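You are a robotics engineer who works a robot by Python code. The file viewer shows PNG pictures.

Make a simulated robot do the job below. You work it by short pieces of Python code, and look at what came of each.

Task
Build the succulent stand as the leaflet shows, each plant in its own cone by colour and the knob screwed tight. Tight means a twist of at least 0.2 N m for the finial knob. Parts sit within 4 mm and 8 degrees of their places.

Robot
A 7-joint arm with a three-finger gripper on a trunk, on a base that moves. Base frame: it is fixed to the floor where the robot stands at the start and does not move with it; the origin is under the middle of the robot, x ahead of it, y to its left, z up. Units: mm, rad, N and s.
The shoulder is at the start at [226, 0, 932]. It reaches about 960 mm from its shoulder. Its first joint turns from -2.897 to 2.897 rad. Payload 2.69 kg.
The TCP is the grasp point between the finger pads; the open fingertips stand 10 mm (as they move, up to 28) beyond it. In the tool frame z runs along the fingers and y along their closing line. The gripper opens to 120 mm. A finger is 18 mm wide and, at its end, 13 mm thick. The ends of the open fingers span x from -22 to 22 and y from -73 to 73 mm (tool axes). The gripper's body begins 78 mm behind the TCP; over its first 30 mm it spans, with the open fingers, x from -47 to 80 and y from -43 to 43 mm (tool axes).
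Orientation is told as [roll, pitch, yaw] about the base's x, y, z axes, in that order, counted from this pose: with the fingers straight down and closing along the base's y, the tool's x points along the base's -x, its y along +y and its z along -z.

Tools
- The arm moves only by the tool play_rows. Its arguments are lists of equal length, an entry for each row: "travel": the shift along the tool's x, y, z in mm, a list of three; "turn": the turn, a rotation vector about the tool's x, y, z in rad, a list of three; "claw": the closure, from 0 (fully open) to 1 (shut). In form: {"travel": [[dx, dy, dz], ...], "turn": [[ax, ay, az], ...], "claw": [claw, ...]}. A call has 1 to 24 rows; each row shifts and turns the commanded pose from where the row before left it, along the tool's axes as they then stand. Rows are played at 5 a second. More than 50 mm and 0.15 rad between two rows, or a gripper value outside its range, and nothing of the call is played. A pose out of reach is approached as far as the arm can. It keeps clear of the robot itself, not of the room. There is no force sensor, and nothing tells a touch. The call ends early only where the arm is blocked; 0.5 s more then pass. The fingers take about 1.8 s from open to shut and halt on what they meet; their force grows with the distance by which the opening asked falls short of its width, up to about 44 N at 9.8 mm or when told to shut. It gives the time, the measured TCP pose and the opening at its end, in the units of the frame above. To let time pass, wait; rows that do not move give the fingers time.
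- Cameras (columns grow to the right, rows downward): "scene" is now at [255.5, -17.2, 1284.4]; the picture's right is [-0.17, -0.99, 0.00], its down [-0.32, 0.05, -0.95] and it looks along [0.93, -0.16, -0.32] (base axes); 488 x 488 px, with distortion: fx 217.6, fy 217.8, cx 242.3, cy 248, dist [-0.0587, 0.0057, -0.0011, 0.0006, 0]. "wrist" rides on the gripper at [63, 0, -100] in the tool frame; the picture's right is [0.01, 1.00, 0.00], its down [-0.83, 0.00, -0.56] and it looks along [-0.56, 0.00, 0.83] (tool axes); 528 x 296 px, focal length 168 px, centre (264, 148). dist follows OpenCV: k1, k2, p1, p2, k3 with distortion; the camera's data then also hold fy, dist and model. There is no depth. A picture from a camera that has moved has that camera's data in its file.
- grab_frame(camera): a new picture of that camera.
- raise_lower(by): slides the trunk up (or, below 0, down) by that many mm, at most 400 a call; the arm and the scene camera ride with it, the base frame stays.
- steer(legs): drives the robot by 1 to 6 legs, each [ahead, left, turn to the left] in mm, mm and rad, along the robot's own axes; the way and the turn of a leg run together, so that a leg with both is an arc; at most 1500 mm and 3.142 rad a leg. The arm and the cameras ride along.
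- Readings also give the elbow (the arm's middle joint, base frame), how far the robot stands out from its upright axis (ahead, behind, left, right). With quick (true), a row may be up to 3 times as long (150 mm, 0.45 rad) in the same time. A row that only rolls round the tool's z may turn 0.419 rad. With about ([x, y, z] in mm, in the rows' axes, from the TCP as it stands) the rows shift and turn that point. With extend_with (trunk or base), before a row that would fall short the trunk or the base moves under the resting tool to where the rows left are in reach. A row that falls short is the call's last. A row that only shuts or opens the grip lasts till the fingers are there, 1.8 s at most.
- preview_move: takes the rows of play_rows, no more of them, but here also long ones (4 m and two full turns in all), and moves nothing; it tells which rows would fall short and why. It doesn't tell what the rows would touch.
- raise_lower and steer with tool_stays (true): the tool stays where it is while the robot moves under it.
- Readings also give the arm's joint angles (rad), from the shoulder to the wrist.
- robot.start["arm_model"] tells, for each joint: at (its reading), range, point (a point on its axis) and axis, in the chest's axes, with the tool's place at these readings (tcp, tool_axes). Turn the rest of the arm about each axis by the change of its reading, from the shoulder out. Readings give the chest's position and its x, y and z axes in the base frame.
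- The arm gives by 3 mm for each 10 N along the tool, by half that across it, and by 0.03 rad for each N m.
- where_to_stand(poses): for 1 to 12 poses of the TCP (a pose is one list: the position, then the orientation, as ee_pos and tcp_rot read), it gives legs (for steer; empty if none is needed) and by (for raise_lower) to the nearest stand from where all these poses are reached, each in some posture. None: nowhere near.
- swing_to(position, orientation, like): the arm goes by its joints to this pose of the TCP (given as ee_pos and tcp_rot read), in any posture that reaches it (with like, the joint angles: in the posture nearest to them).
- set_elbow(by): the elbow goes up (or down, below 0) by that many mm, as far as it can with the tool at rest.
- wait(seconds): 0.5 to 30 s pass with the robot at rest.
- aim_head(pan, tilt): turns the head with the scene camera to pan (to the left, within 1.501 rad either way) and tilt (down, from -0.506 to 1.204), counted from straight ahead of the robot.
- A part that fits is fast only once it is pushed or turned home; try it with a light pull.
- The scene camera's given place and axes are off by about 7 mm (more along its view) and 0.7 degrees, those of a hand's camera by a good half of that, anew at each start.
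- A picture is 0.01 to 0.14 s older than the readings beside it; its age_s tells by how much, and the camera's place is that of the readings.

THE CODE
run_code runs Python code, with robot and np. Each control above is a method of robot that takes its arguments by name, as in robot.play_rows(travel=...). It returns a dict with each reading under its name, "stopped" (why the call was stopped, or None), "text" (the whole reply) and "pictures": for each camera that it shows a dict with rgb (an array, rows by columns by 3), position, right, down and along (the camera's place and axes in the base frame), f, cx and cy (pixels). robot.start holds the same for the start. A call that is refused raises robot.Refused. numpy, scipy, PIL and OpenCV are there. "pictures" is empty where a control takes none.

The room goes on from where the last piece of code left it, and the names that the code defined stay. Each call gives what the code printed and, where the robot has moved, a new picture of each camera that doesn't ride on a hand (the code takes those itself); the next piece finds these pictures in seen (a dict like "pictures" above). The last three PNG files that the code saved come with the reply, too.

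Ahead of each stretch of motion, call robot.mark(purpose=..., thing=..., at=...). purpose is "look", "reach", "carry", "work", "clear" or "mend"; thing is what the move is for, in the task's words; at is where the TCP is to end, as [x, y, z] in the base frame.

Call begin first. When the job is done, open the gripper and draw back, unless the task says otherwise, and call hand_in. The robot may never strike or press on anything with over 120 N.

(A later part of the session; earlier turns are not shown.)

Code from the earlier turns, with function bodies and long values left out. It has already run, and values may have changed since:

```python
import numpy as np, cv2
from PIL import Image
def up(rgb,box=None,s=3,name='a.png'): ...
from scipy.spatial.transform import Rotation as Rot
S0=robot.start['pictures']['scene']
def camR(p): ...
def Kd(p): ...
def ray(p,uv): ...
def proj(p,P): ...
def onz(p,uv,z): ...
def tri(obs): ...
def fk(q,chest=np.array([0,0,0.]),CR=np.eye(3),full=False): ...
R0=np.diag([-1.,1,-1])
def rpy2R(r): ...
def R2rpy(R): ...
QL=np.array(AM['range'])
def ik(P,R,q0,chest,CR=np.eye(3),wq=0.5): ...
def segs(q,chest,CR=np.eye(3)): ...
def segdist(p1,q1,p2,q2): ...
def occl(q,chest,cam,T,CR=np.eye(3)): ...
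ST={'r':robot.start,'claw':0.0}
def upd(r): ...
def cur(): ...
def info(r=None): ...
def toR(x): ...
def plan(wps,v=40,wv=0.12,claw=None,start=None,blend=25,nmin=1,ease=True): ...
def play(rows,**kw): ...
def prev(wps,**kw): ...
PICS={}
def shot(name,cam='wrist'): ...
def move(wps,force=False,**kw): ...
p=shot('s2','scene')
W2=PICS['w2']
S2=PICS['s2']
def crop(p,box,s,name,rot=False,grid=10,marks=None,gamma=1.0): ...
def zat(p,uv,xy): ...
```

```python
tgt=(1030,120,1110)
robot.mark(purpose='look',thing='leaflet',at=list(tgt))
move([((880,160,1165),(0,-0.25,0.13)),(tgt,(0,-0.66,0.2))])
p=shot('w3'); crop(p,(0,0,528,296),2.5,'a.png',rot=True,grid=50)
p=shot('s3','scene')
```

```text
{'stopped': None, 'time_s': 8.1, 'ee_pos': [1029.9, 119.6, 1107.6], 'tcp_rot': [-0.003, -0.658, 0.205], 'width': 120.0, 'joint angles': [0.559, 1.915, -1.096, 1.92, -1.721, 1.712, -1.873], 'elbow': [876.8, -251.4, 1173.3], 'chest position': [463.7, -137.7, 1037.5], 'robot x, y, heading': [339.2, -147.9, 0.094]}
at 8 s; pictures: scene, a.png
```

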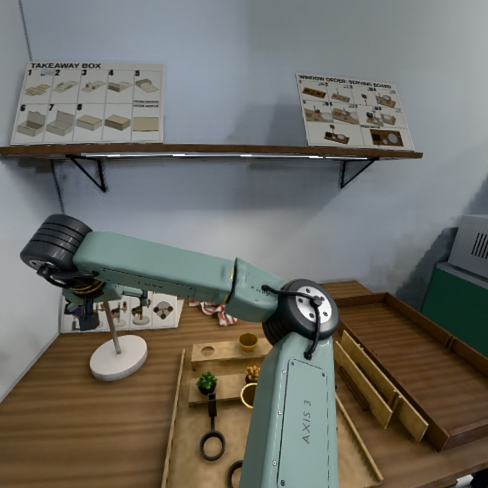

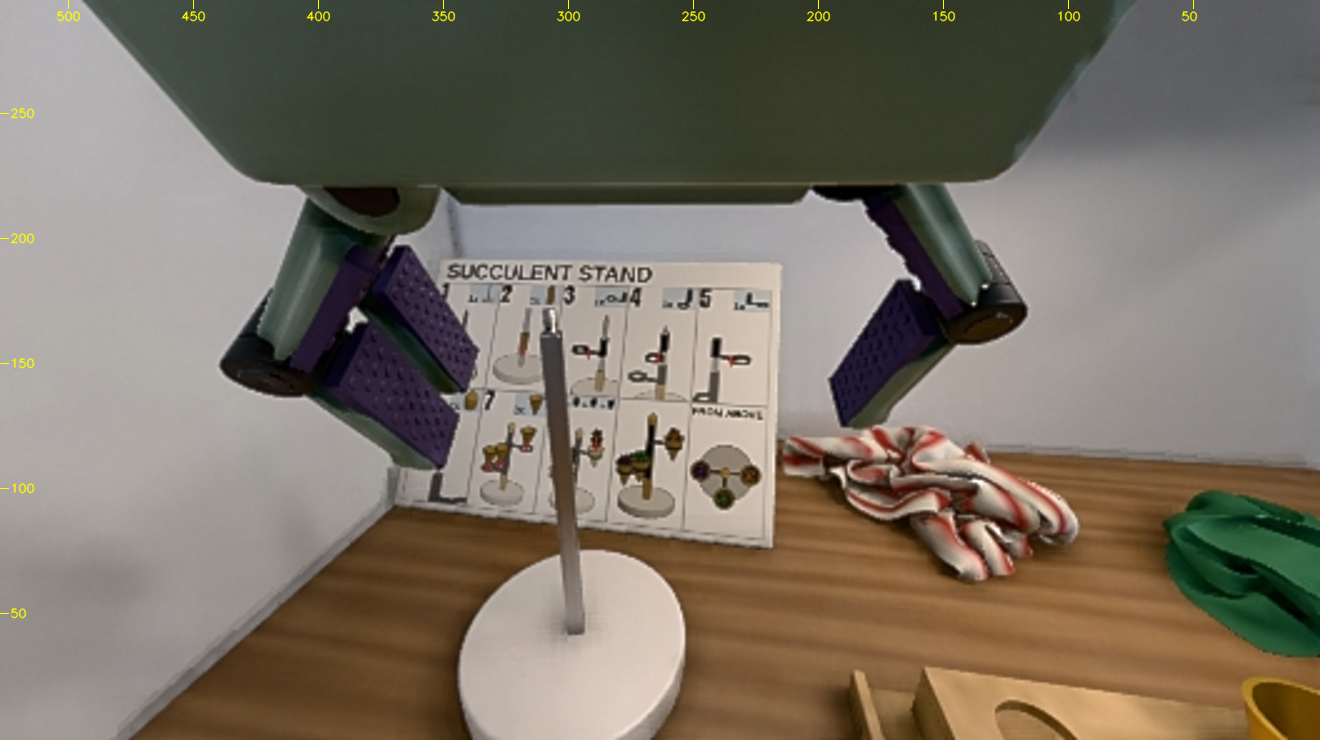

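```python
W3=PICS['w3']; S3=PICS['s3']
fr=[W3['rgb'].astype(float)]+[robot.grab_frame(camera='wrist')['pictures']['wrist']['rgb'].astype(float) for i in range(3)]
print([np.abs(f-fr[0]).mean() for f in fr])
Wm=dict(W3); Wm['rgb']=np.mean(fr,0)
crop(Wm,(212,130,352,195),10,'a.png',rot=True)
crop(Wm,(212,72,352,142),10,'b.png',rot=True)
crop(S3,(160,325,280,488),7,'c.png')
```

```text
[np.float64(0.0), np.float64(1.6976799242424243), np.float64(4.1118639946764945), np.float64(4.526190963690964)]
at 8 s; pictures: a.png, b.png, c.png
```

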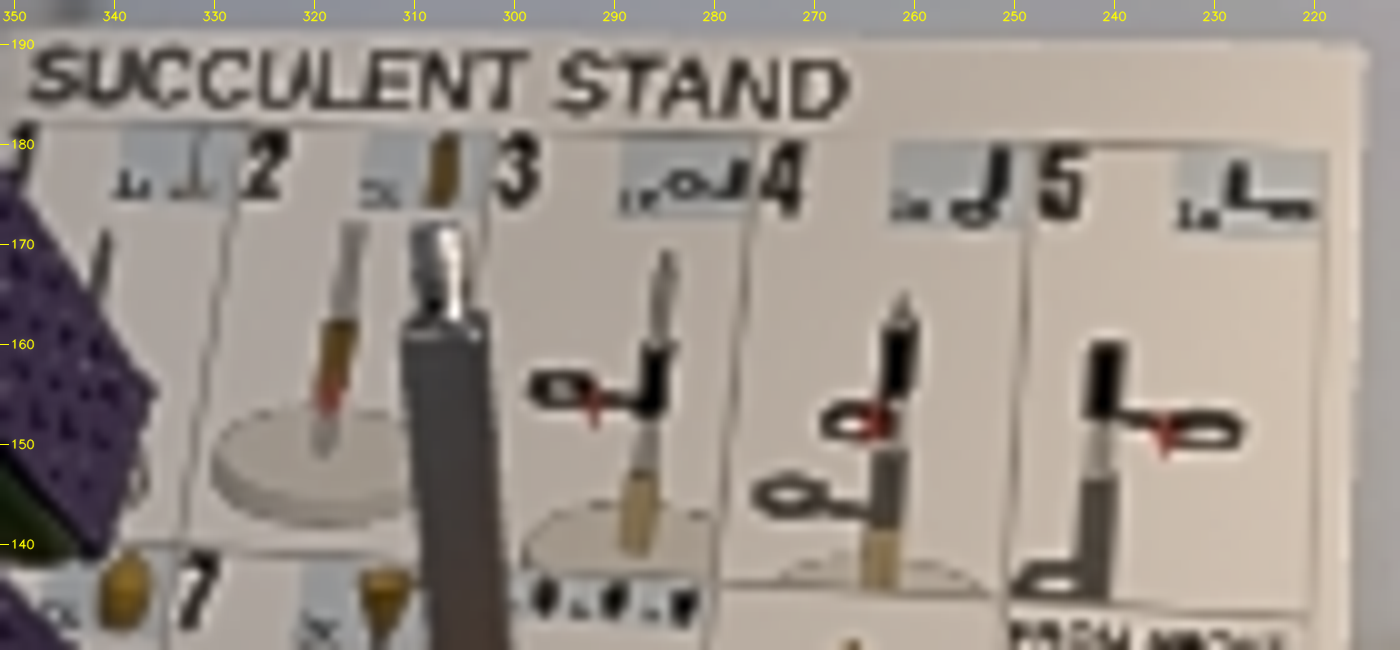

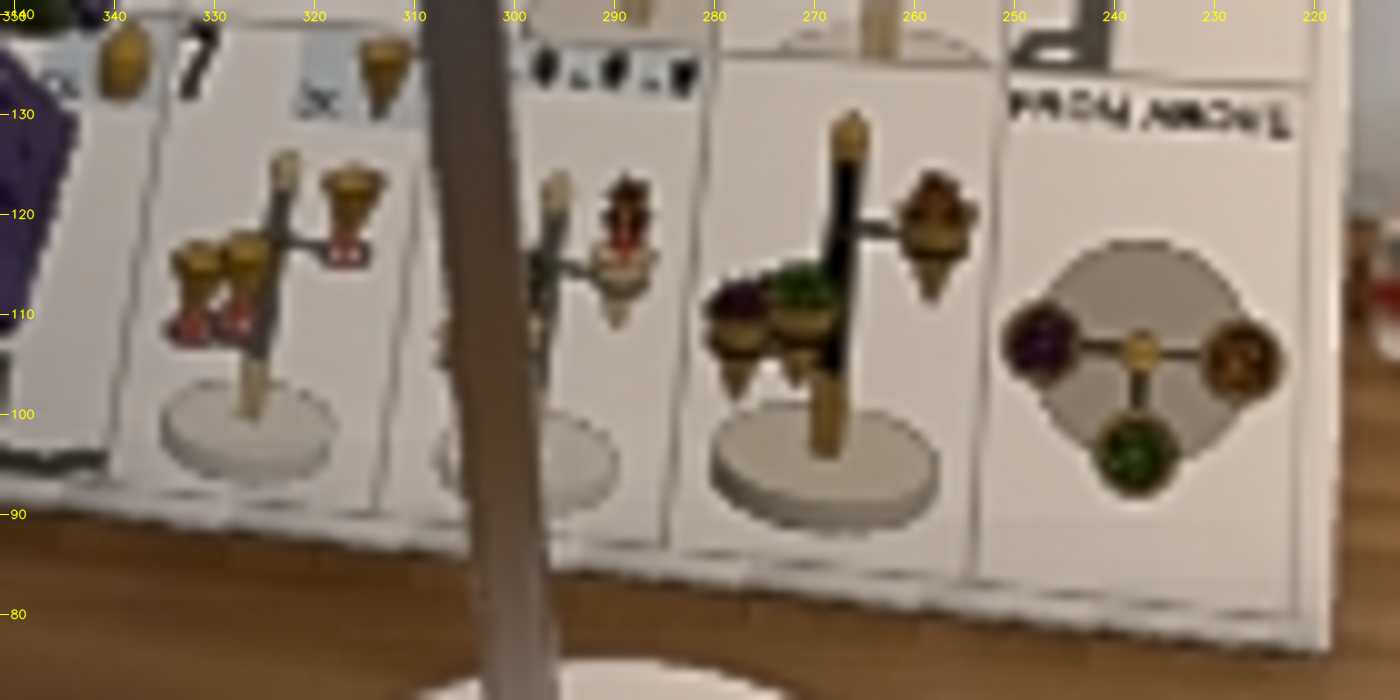

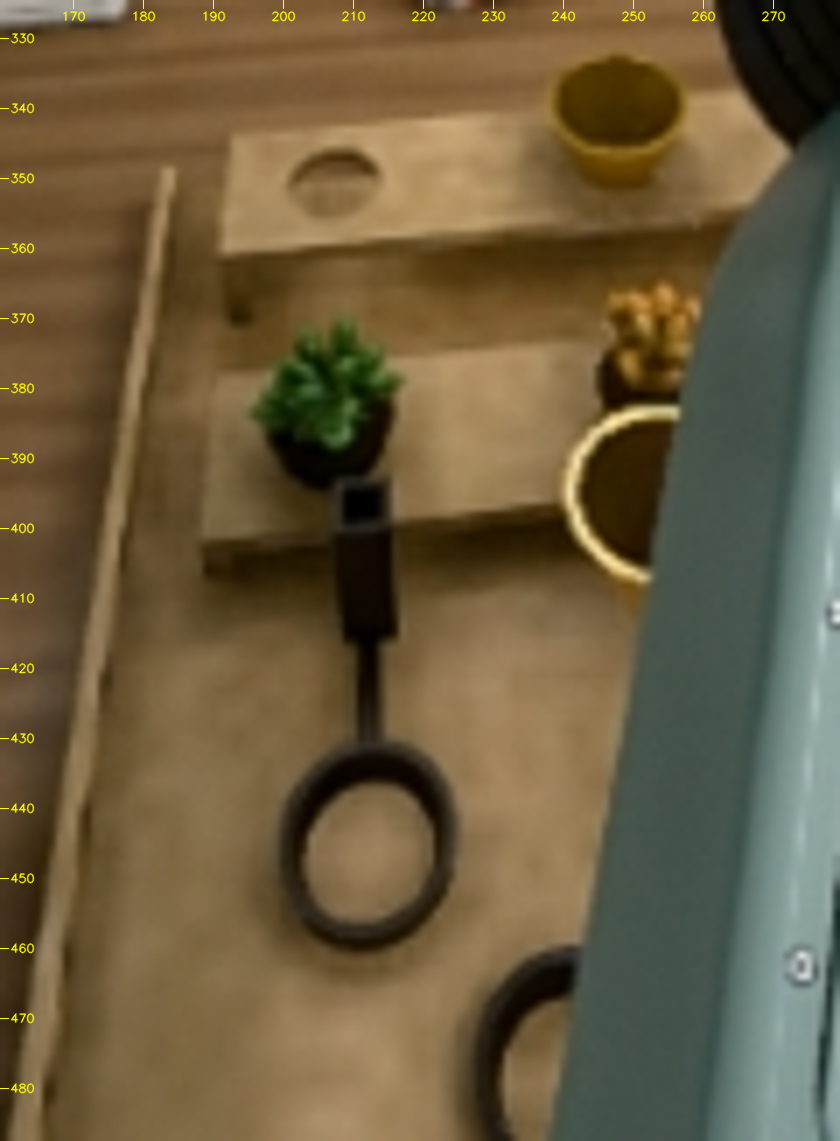

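```python
crop(Wm,(290,145,325,180),24,'a.png',rot=True,grid=5)
crop(Wm,(245,0,350,85),10,'b.png',rot=True)
crop(S3,(80,270,190,385),9,'c.png')
```

```text
at 8 s; pictures: a.png, b.png, c.png
```

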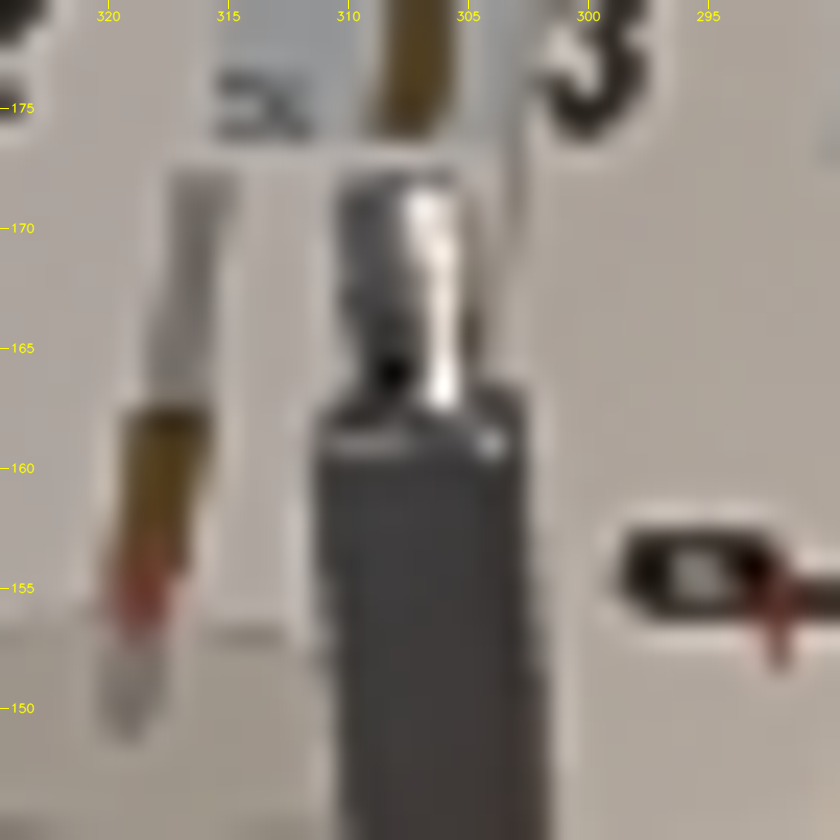

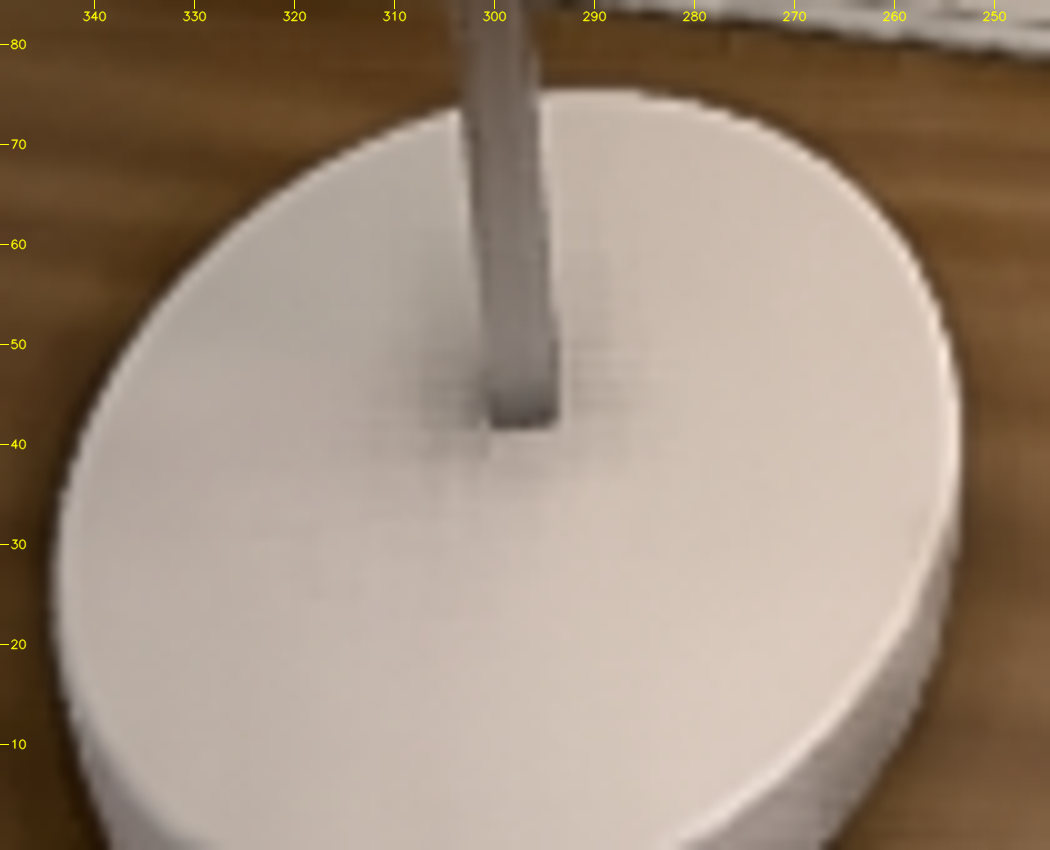

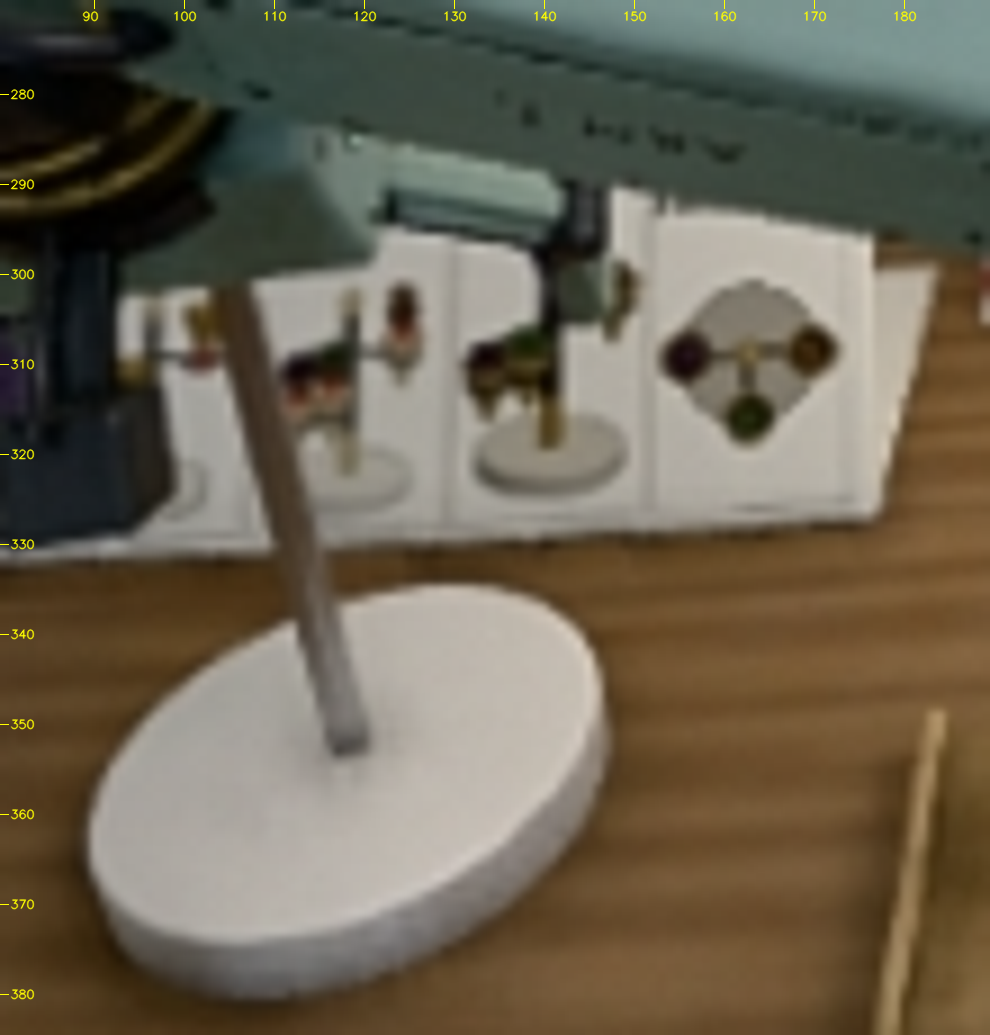

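```python
def sq(p,uvs,z):
    P=np.array([onz(p,uv,z) for uv in uvs])[:,:2]; c=P.mean(0); d=np.roll(P,-1,0)-P
    a=np.angle(np.sum(np.exp(4j*np.arctan2(d[:,1],d[:,0]))))/4
    return c,np.linalg.norm(d,axis=1),a
print('spacer',sq(S2,[(303.2,377.8),(309.3,382.8),(304.6,387.3),(298,382.5)],897))
print('B',sq(S2,[(328,423.5),(337,427.8),(335.5,434.2),(326.5,430.3)],897), onz(S2,(294.2,428.3),845))
print('A',sq(S2,[(275.5,452.8),(285,451.8),(287.5,462.3),(277.5,463.5)],897))
print('C',sq(S3,[(207.5,393),(214.8,392.5),(215,400),(207.5,400.6)],897), onz(S3,(212.2,445.3),845))
print('ringA',onz(W2,(125.5,90.5),845),'ringC',onz(W2,(155,113.5),845),'ringB',onz(W2,(90.3,114.5),845))
print('cone1',tri([(S2,(254,395)),(W2,(112.5,142)),(S0,(259.3,278.5))]))
print('cone1 tip',tri([(W2,(128.5,129)),(S0,(258.2,295.5))]))
print('knob top',tri([(S2,(285.5,396)),(W2,(96,138)),(S0,(278,283))]), 'bottom',onz(S2,(285.3,403.5),838))
print('cone2',zat(S3,(247.5,339),(1133,-205)),onz(S3,(247.7,339),905))
print('green',onz(S3,(206.5,386),875),'orange',onz(S3,(254,380),875),'purple',onz(S2,(299,373),875))
E0=np.array([35.2,0,-360.04]);WW0=np.array([0,0,-720.07]);LT=235.4
def Ry(a): c,s=np.cos(a),np.sin(a); return np.array([[c,0,s],[0,1,0],[-s,0,c]])
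def Rz(a): c,s=np.cos(a),np.sin(a); return np.array([[c,-s,0],[s,c,0],[0,0,1]])
PSI=np.linspace(-np.pi,np.pi,180,endpoint=False)
def zyz(M,sg):
    b=sg*np.arccos(np.clip(M[:,2,2],-1,1)); a=np.arctan2(sg*M[:,1,2],sg*M[:,0,2]); c=np.arctan2(sg*M[:,2,1],-sg*M[:,2,0]); return -a,-b,-c
def aik(P,R,sh,hd):
    """all postures; sh shoulder, hd heading. returns q (n,7), margin, elbow"""
    C=Rz(hd); wv=C.T@(np.array(P,float)-LT*R[:,2]-sh); d=np.linalg.norm(wv); L=np.linalg.norm(E0)
    if d>=2*L-0.5: return np.zeros((0,7)),np.zeros(0),np.zeros((0,3))
    q4=2*np.arccos(d/2/L)+2*np.arctan2(35.2,360.04)
    w3=E0+Ry(-q4)@(WW0-E0); wh=wv/d
    A=Rot.align_vectors([wh],[w3/np.linalg.norm(w3)])[0].as_matrix()
    R03=Rot.from_rotvec(PSI[:,None]*wh).as_matrix()@A
    R47=np.transpose(R03@Ry(-q4),(0,2,1))@(C.T@R@R0.T)
    out=[];el=[]
    for s1 in(-1,1):
        a=zyz(R03,s1)
        for s2 in(-1,1):
            b=zyz(R47,s2); out.append(np.c_[a[0],a[1],a[2],np.full(len(PSI),q4),b[0],b[1],b[2]]); el.append((R03@E0)@C.T+sh)
    Q=np.vstack(out);el=np.vstack(el); m=np.minimum(Q-QL[:,0],QL[:,1]-Q).min(1); k=m>0
    return Q[k],m[k],el[k]
def shoulder():
    r=ST['r'];C=np.array(r['chest axes']); return np.array(r['chest position'])+100*C[0],np.arctan2(C[0,1],C[0,0])
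sh,hd=shoulder();P,R=cur();Q,m,el=aik(P,R,sh,hd); i=np.argmin(np.abs(Q-ST['r']['joint angles']).max(1)); print(sh,Q[i],el[i],ST['r']['joint angles'])
```

```text
spacer (array([ 976.405, -326.202]), array([18.995, 19.503, 19.094, 21.399]), np.float64(0.6211465118627616))
B (array([ 862.897, -347.922]), array([18.331, 14.52 , 17.757, 15.54 ]), np.float64(-0.6026916760827509)) [ 901.648 -284.393  845.   ]
A (array([ 823.25 , -232.144]), array([18.33 , 17.196, 18.658, 17.346]), np.float64(0.00850347085590623))
C (array([958.126, -95.888]), array([17.47 , 19.256, 17.354, 19.439]), np.float64(0.04082970411198589)) [881.891 -98.811 845.   ]
ringA [ 820.772 -158.214  845.   ] ringC [ 879.58  -100.829  845.   ] ringB [ 900.599 -282.247  845.   ]
cone1 (array([ 936.782, -193.296,  923.355]), [array([-0.5, -0.8]), array([-3.6,  1.5]), array([-1. ,  2.2])])
cone1 tip (array([ 935.733, -190.828,  857.146]), [array([-2.2,  1.2]), array([-1. ,  1.4])])
knob top (array([ 956.091, -272.426,  886.457]), [array([-1. , -1.3]), array([-4. ,  1.3]), array([-0.9,  2.4])]) bottom [ 966.921 -280.786  838.   ]
cone2 [1133.611 -199.212  907.314] [1136.155 -200.108  905.   ]
green [1004.411  -80.131  875.   ] orange [1013.614 -205.11   875.   ] purple [1024.007 -331.226  875.   ]
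[ 563.24 -128.14 1037.5 ] [ 0.558  1.907 -1.09   1.927 -1.725  1.719 -1.872] [ 876.574 -249.297 1171.703] [0.559, 1.915, -1.096, 1.92, -1.721, 1.712, -1.873]
at 8 s; pictures: none, as the robot has not moved
```

```python
def Rt(head,tilt): return rpy2R((0,-tilt,head))
def gp(xy,zb,head,tilt,h=45,z0=12):
    R=Rt(head,tilt); return np.array([xy[0],xy[1],zb+h])-z0*R[:,2],R
post=(1134,204)
poses={'sp':gp((976,-326),838,0.55,0.7),'spUp':gp((976,-326),950,0.55,0.7),
 'A':gp((823,-232),838,0,0.7),'Aup':gp((823,-232),940,0,0.7),'B':gp((863,-348),838,-0.57,0.7),'C':gp((958,-96),838,0.04,0.7),
 'Btop':gp((863,-348),838,0.97+1.57,0.0),'Btop2':gp((863,-348),838,0.97-1.57,0.0),
 'pHi':gp(post,1122,0.2,0.7),'pLo':gp(post,857,0.2,0.7),'pHiR':gp(post,1122,1.77,0.7),'pLoR':gp(post,970,1.77,0.7),
 'pTop':gp(post,1122,0.2,0.0),'knobHi':gp(post,1118,0.2,0,h=22,z0=15),'knob':gp(post,1095,0.2,0,h=22,z0=15),
 'cone3':gp((1143,-331),850,0,0.3)}
def best(P,R,sh,hd,free7=False):
    Q,m,el=aik(P,R,sh,hd)
    k=(Q[:,2]<0.3)&(Q[:,1]>0.8)&(np.abs(Q[:,0])<2.3) if len(Q) else []
    return m[k].max() if len(Q) and k.any() else -1
print('      ',' '.join('%6s'%k for k in poses))
for sx,sy,sz in [(563,-128,1037),(563,-128,950),(563,0,1037),(600,-50,1037),(610,40,1037),(620,-128,1037),(630,-50,1037),(610,100,1037),(610,40,950),(560,60,1037)]:
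    print((sx,sy,sz),' '.join('%6.2f'%best(P,R,np.array([sx,sy,sz],float),0.096) for P,R in poses.values()))
```

```text
sp   spUp      A    Aup      B      C   Btop  Btop2    pHi    pLo   pHiR   pLoR   pTop knobHi   knob  cone3
(563, -128, 1037)   0.39   0.47  -1.00  -1.00  -1.00  -1.00   0.35   0.35   0.25   0.53   0.26   0.52  -1.00  -1.00  -1.00   0.53
(563, -128, 950)   0.45   0.56  -1.00  -1.00  -1.00  -1.00   0.30   0.30   0.15   0.44  -1.00   0.39  -1.00  -1.00  -1.00   0.41
(563, 0, 1037)   0.74   0.62  -1.00   0.05   0.12  -1.00   0.39   0.39   0.28   0.58   0.25   0.49  -1.00   0.02   0.05   0.54
(600, -50, 1037)   0.51   0.59  -1.00  -1.00  -1.00  -1.00   0.39   0.39   0.24   0.53   0.30   0.53  -1.00   0.02   0.05   0.54
(610, 40, 1037)   0.73   0.59  -1.00   0.11   0.17  -1.00   0.40   0.40   0.26   0.38   0.28   0.50  -1.00   0.02   0.06   0.53
(620, -128, 1037)   0.27   0.36  -1.00  -1.00  -1.00  -1.00   0.21   0.21   0.21   0.49   0.33   0.56  -1.00   0.01   0.05   0.53
(630, -50, 1037)   0.46   0.54  -1.00  -1.00  -1.00  -1.00   0.37   0.37   0.22   0.46   0.33   0.56  -1.00   0.03   0.06   0.53
(610, 100, 1037)   0.68   0.54  -1.00   0.27   0.34   0.02   0.39   0.39   0.30   0.33   0.25   0.47  -1.00   0.03   0.07   0.54
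(610, 40, 950)   0.62   0.47   0.09   0.26   0.23  -1.00   0.28   0.28   0.15   0.45   0.11   0.39  -1.00  -1.00  -1.00   0.42
(560, 60, 1037)   0.72   0.58   0.12   0.20   0.29   0.06   0.40   0.40   0.30   0.52   0.22   0.45  -1.00   0.02   0.06   0.54
at 8 s; pictures: none, as the robot has not moved
```

```python
poses={'sp':gp((976,-326),838,0.55,0.7),
 'A.7':gp((823,-232),838,0,0.7),'A.55':gp((823,-232),838,0,0.55),'B':gp((863,-348),838,-0.57,0.7),'C.55':gp((958,-96),838,0.04,0.55),'C.3':gp((958,-96),838,0.04,0.3),
 'pHi':gp(post,1122,0.2,0.7),'pHi.55':gp(post,1122,0.2,0.55),'pHiR.55':gp(post,1122,1.77,0.55),'pHiR.3':gp(post,1122,1.77,0.3),
 'knobHi':gp(post,1118,0.2,0,h=22,z0=15),'knob':gp(post,1095,0.2,0,h=22,z0=15),'cone3':gp((1143,-331),850,-0.6,0.35),
 'coneL':gp((1119,280),915,-0.5,0.4,h=80),'coneR':gp((1149,128),1045,1.2,0.4,h=80)}
print('      ',' '.join('%7s'%k for k in poses))
for sx,sy,sz in [(550,10,1037),(550,45,1037),(570,45,1037),(535,45,1037)]:
    print((sx,sy,sz),' '.join('%7.2f'%best(P,R,np.array([sx,sy,sz],float),0.096) for P,R in poses.values()))
sh=np.array([550,45,1037.])
for k,(P,R) in poses.items():
    Q,m,el=aik(P,R,sh,0.096); kk=(Q[:,2]<0.3)&(Q[:,1]>0.8)&(np.abs(Q[:,0])<2.3)
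    if kk.any():
        i=np.argmax(m*kk); print(k,np.round(Q[i],2),np.round(el[i]),round(m[i],2))
print(robot.where_to_stand(poses=[list(P)+list(R2rpy(R)) for P,R in list(poses.values())[:12]])['text'])
```

```text
sp     A.7    A.55       B    C.55     C.3     pHi  pHi.55 pHiR.55  pHiR.3  knobHi    knob   cone3   coneL   coneR
(550, 10, 1037)    0.74   -1.00    0.05    0.17    0.10    0.28    0.28    0.23    0.15    0.05    0.01    0.05    0.52    0.24    0.26
(550, 45, 1037)    0.73    0.09    0.14    0.26    0.15    0.31    0.30    0.24    0.14    0.05    0.02    0.05    0.53    0.24    0.25
(570, 45, 1037)    0.72   -1.00    0.11    0.23    0.09    0.26    0.29    0.22    0.17    0.07    0.02    0.06    0.53    0.23    0.27
(535, 45, 1037)    0.73    0.11    0.16    0.29    0.19    0.36    0.31    0.24    0.11    0.02    0.01    0.05    0.53    0.25    0.25
sp [ 1.9   1.43 -1.34  1.65  1.91 -1.28 -0.75] [ 501. -311.  993.] 0.73
A.7 [ 2.29  0.87 -1.1   2.48  1.37 -1.68  0.02] [ 409. -205.  817.] 0.09
A.55 [ 2.29  1.21 -1.22  2.43  1.5  -1.53  0.15] [ 377. -250.  920.] 0.14
B [ 2.3   1.68 -1.51  2.3  -1.94  1.02 -2.32] [ 367. -265. 1077.] 0.26
C.55 [ 1.83  2.01 -1.54  2.42 -1.65  0.84 -2.33] [ 531. -282. 1191.] 0.15
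C.3 [ 1.67  1.84 -1.45  2.25 -1.47  1.25 -2.46] [ 585. -301. 1138.] 0.31
pHi [ 0.64  1.86 -0.99  1.61 -1.8   1.7  -2.29] [ 855. -106. 1160.] 0.3
pHi.55 [ 0.58  1.92 -1.02  1.45 -1.68  1.77 -2.35] [ 857.  -84. 1179.] 0.24
pHiR.55 [ 0.44  2.02 -1.3   0.72 -0.9   1.87  2.06] [ 863.  -31. 1201.] 0.14
pHiR.3 [ 0.31  2.11 -1.46  0.62 -1.01  1.96  2.  ] [ 857.   13. 1225.] 0.05
knobHi [ 0.24  2.14 -1.58  0.7  -1.17  1.99 -2.7 ] [ 855.   37. 1231.] 0.02
knob [ 0.3   2.1  -1.53  0.81 -1.19  1.95 -2.65] [ 860.   18. 1221.] 0.05
cone3 [ 1.28  1.62 -1.39  1.26  1.35 -1.48  0.67] [ 717. -275. 1062.] 0.53
coneL [ 0.33  1.92 -1.48  1.43 -1.63  1.75 -1.47] [ 886.    2. 1165.] 0.24
coneR [ 0.7   1.91 -1.15  1.13 -1.2   1.74  2.65] [ 844. -118. 1171.] 0.25
legs: [[75.0, 150.0, 0.0], [0.0, 0.0, 0.262]]
by: 0.0
at 8 s; pictures: scene
```

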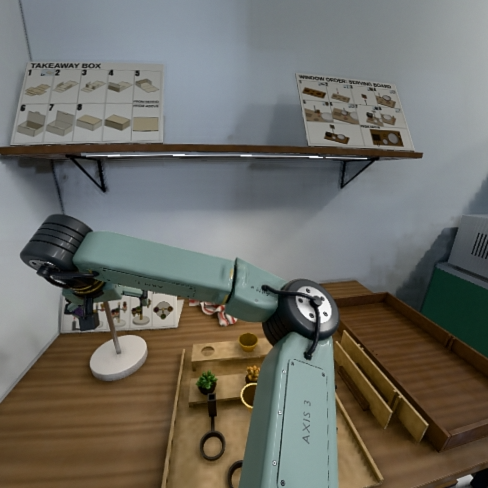

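```python
def shotm(name,cam='wrist',n=3):
    p=shot(name,cam); fr=[p['rgb'].astype(float)]
    for i in range(n-1): fr.append(robot.grab_frame(camera=cam)['pictures'][cam]['rgb'].astype(float))
    p['rgb']=np.mean(fr,0); return p
PICS['w3']['rgb']=Wm['rgb']
robot.mark(purpose='reach',thing='spacer (working stand for the succulent stand)',at=[1024,282,1108])
upd(robot.steer(legs=[[10,162,0]])); info()
p=shotm('w4'); crop(p,(0,0,528,296),2.5,'a.png',rot=True,grid=50)
p=shotm('s4','scene'); up(p['rgb'],None,2.5,'b.png')
```

```text
{'stopped': None, 'time_s': 10.2, 'ee_pos': [1024.7, 284.1, 1107.1], 'tcp_rot': [-0.003, -0.658, 0.205], 'width': 120.0, 'joint angles': [0.559, 1.916, -1.096, 1.922, -1.721, 1.712, -1.873], 'elbow': [868.1, -85.0, 1174.0], 'chest position': [456.6, 25.9, 1036.3], 'robot x, y, heading': [332.7, 13.7, 0.094]}
at 10 s; pictures: scene, a.png, b.png
```

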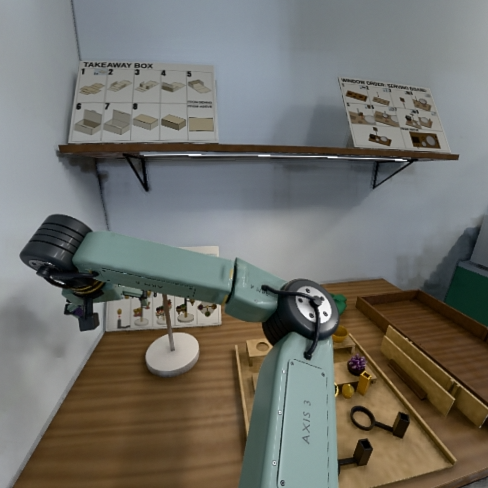

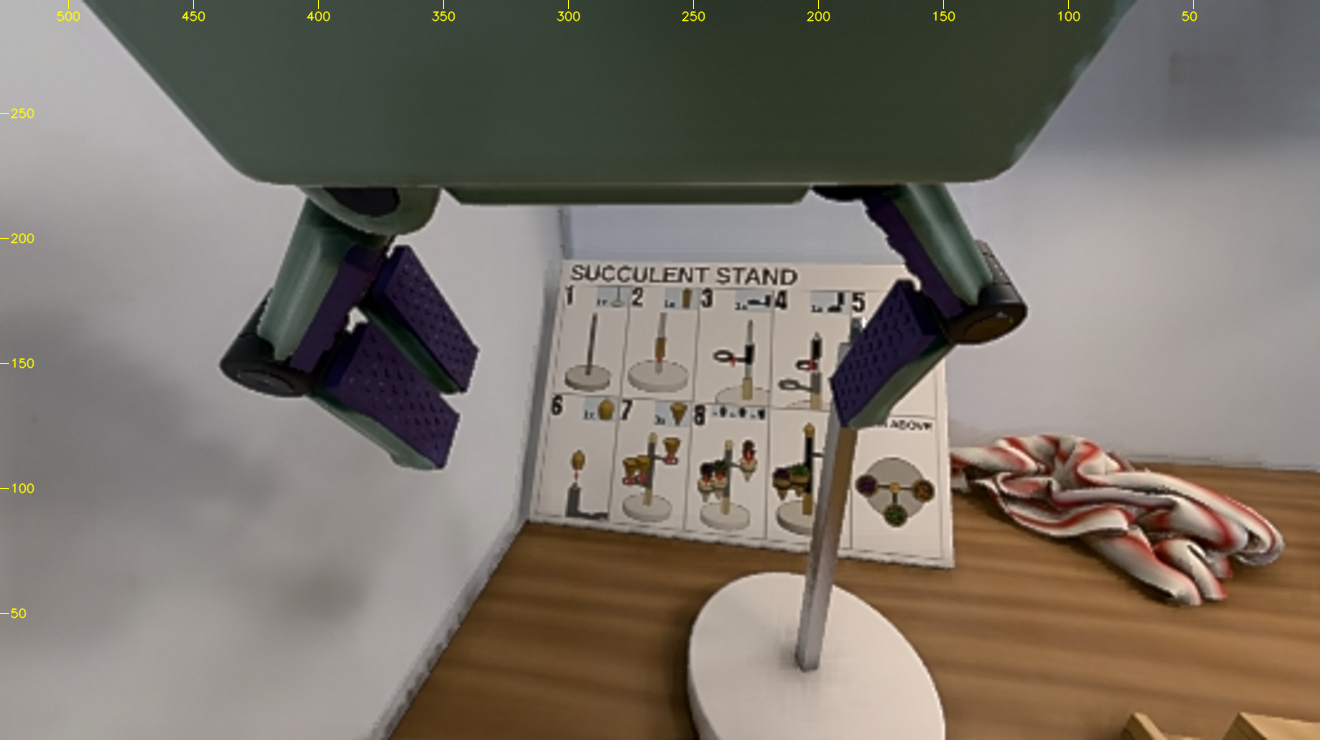

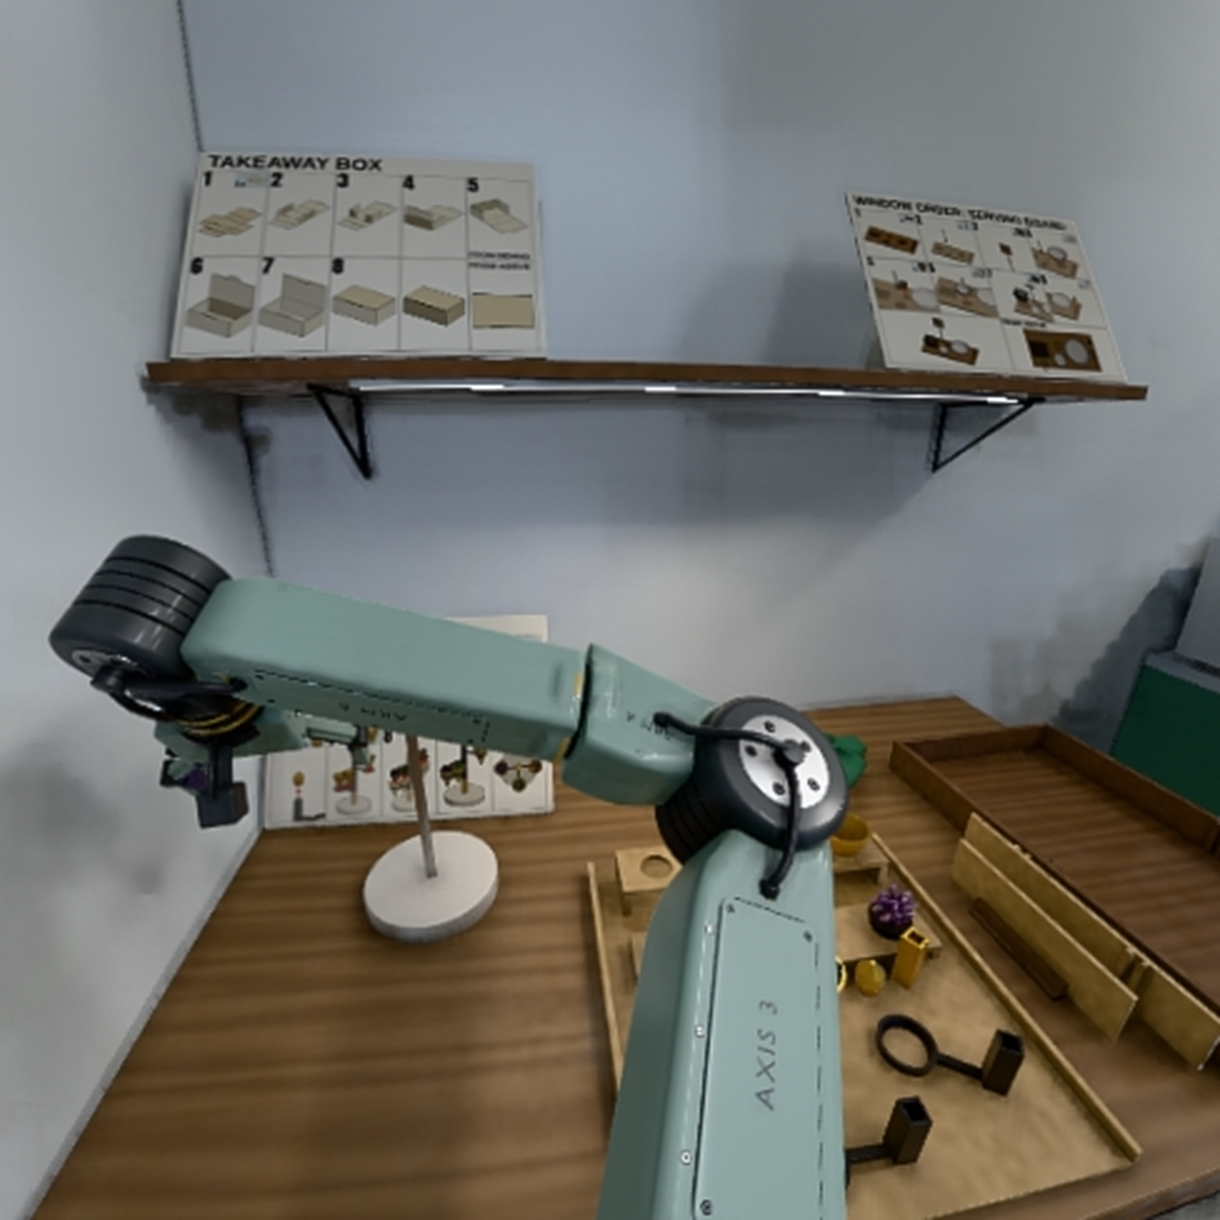

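```python
W4=PICS['w4'];S4=PICS['s4']
for k,p in PICS.items():
    if p['cam']=='wrist': print(k,p['R'].T@(p['position']-p['P']),(camR(p)@p['R']).round(4).tolist())
crop(W4,(165,0,225,175),7,'a.png',rot=True)
crop(W4,(185,15,225,60),22,'b.png',rot=True,grid=5)
crop(W4,(205,80,320,195),10,'c.png',rot=True)
np.set_printoptions(linewidth=200)
for v in(35,50,60,70,100,110,120): print(v,np.round(W4['rgb'][v,180:212].mean(1)).astype(int))
for v in(50,60,70,100,140,150,158): print(v,np.round(W3['rgb'][v,290:316].mean(1)).astype(int))
```

```text
w1 [ 65.511  -0.263 -99.503] [[0.0027, 1.0, 0.0005], [-0.8306, 0.0024, -0.5569], [-0.557, 0.0011, 0.8305]]
w2 [ 64.47    1.494 -99.177] [[0.0057, 1.0, 0.0018], [-0.8323, 0.0058, -0.5542], [-0.5542, 0.0017, 0.8324]]
w3 [ 64.1     1.61  -99.977] [[0.0038, 1.0, 0.0012], [-0.8313, 0.0039, -0.5559], [-0.556, 0.001, 0.8313]]
w4 [  64.284   -0.016 -100.62 ] [[0.003, 0.9999, 0.0019], [-0.8308, 0.0037, -0.5565], [-0.5566, 0.0002, 0.8309]]
35 [200 201 200 199 199 198 197 195 195 194 193 192 187 188 189 189 187 187 185 152 128 131 133 132 132 131  99  98  86  86 124 119]
50 [201 200 200 200 200 199 199 199 198 197 197 196 196 195 193 196 201 121 119 126 132 131 133 125 115 119 118 135 191 187 184 184]
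60 [ 82  83  83  84  84  82  80  78  71  71  85 126 194 210 213 131 101 114 116 121 130 118  86  79 101 117 185 192 189 188 186 187]
70 [ 68  63  65  66  68  70  73  74  81  81  72  72  72  83  92  96  96 108 108 118  78  68  75  77  95  80  77  75  75  71  69  70]
100 [ 24  25  21  38  40 111 199 145 110  63  63  66  68  69  68  73  98  98  89  73 118 197 149  42   2  11  43  76  66  56  70  81]
110 [192 187 186 185 184 189 182  75  61  66  66  66  66  66  88 102 101  92  94 175 185 190 128  35   1   6  57 127  97 157 164 192]
120 [188 187 186 190 201  81  57  64  64  64  65  65  71 107 105 102  94 119 187 180 181 192 105  28  13  56 181 182 177 177 176 175]
50 [168 166 162 167 115 129 128 123 124 123 124 131 140 141 146 147 148 151 157 157 159 163 164 165 166 166]
60 [180 180 180 180 184 118 122 123 118 118 117 111 131 167 165 162 162 163 166 165 164 166 167 167 167 167]
70 [180 180 180 180 182 188 118 112 103 103 104  97  88 133 179 173 171 171 172 172 176 178 178 145  85  69]
100 [171 172 176 172 164 144 134 120  84  60  60  60  61  60  56  58 132 182 174 170 169 171 158 138 170 168]
140 [140 152 152 151 150 151 151 151 151 128 180 117  61  57  59  60  59  59  56  68 168 175 171 171 171 172]
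150 [168 168 169 169 167 167 166 166 166 165 168 179  85  55  58  60  60  61  61  59  66 149 155 150 150 150]
158 [167 170 175 183 186 177 186 188 178 173 166 170 164  66  54  60  61  62  64  64  62  75 183 171 166 171]
at 10 s; pictures: a.png, b.png, c.png
```

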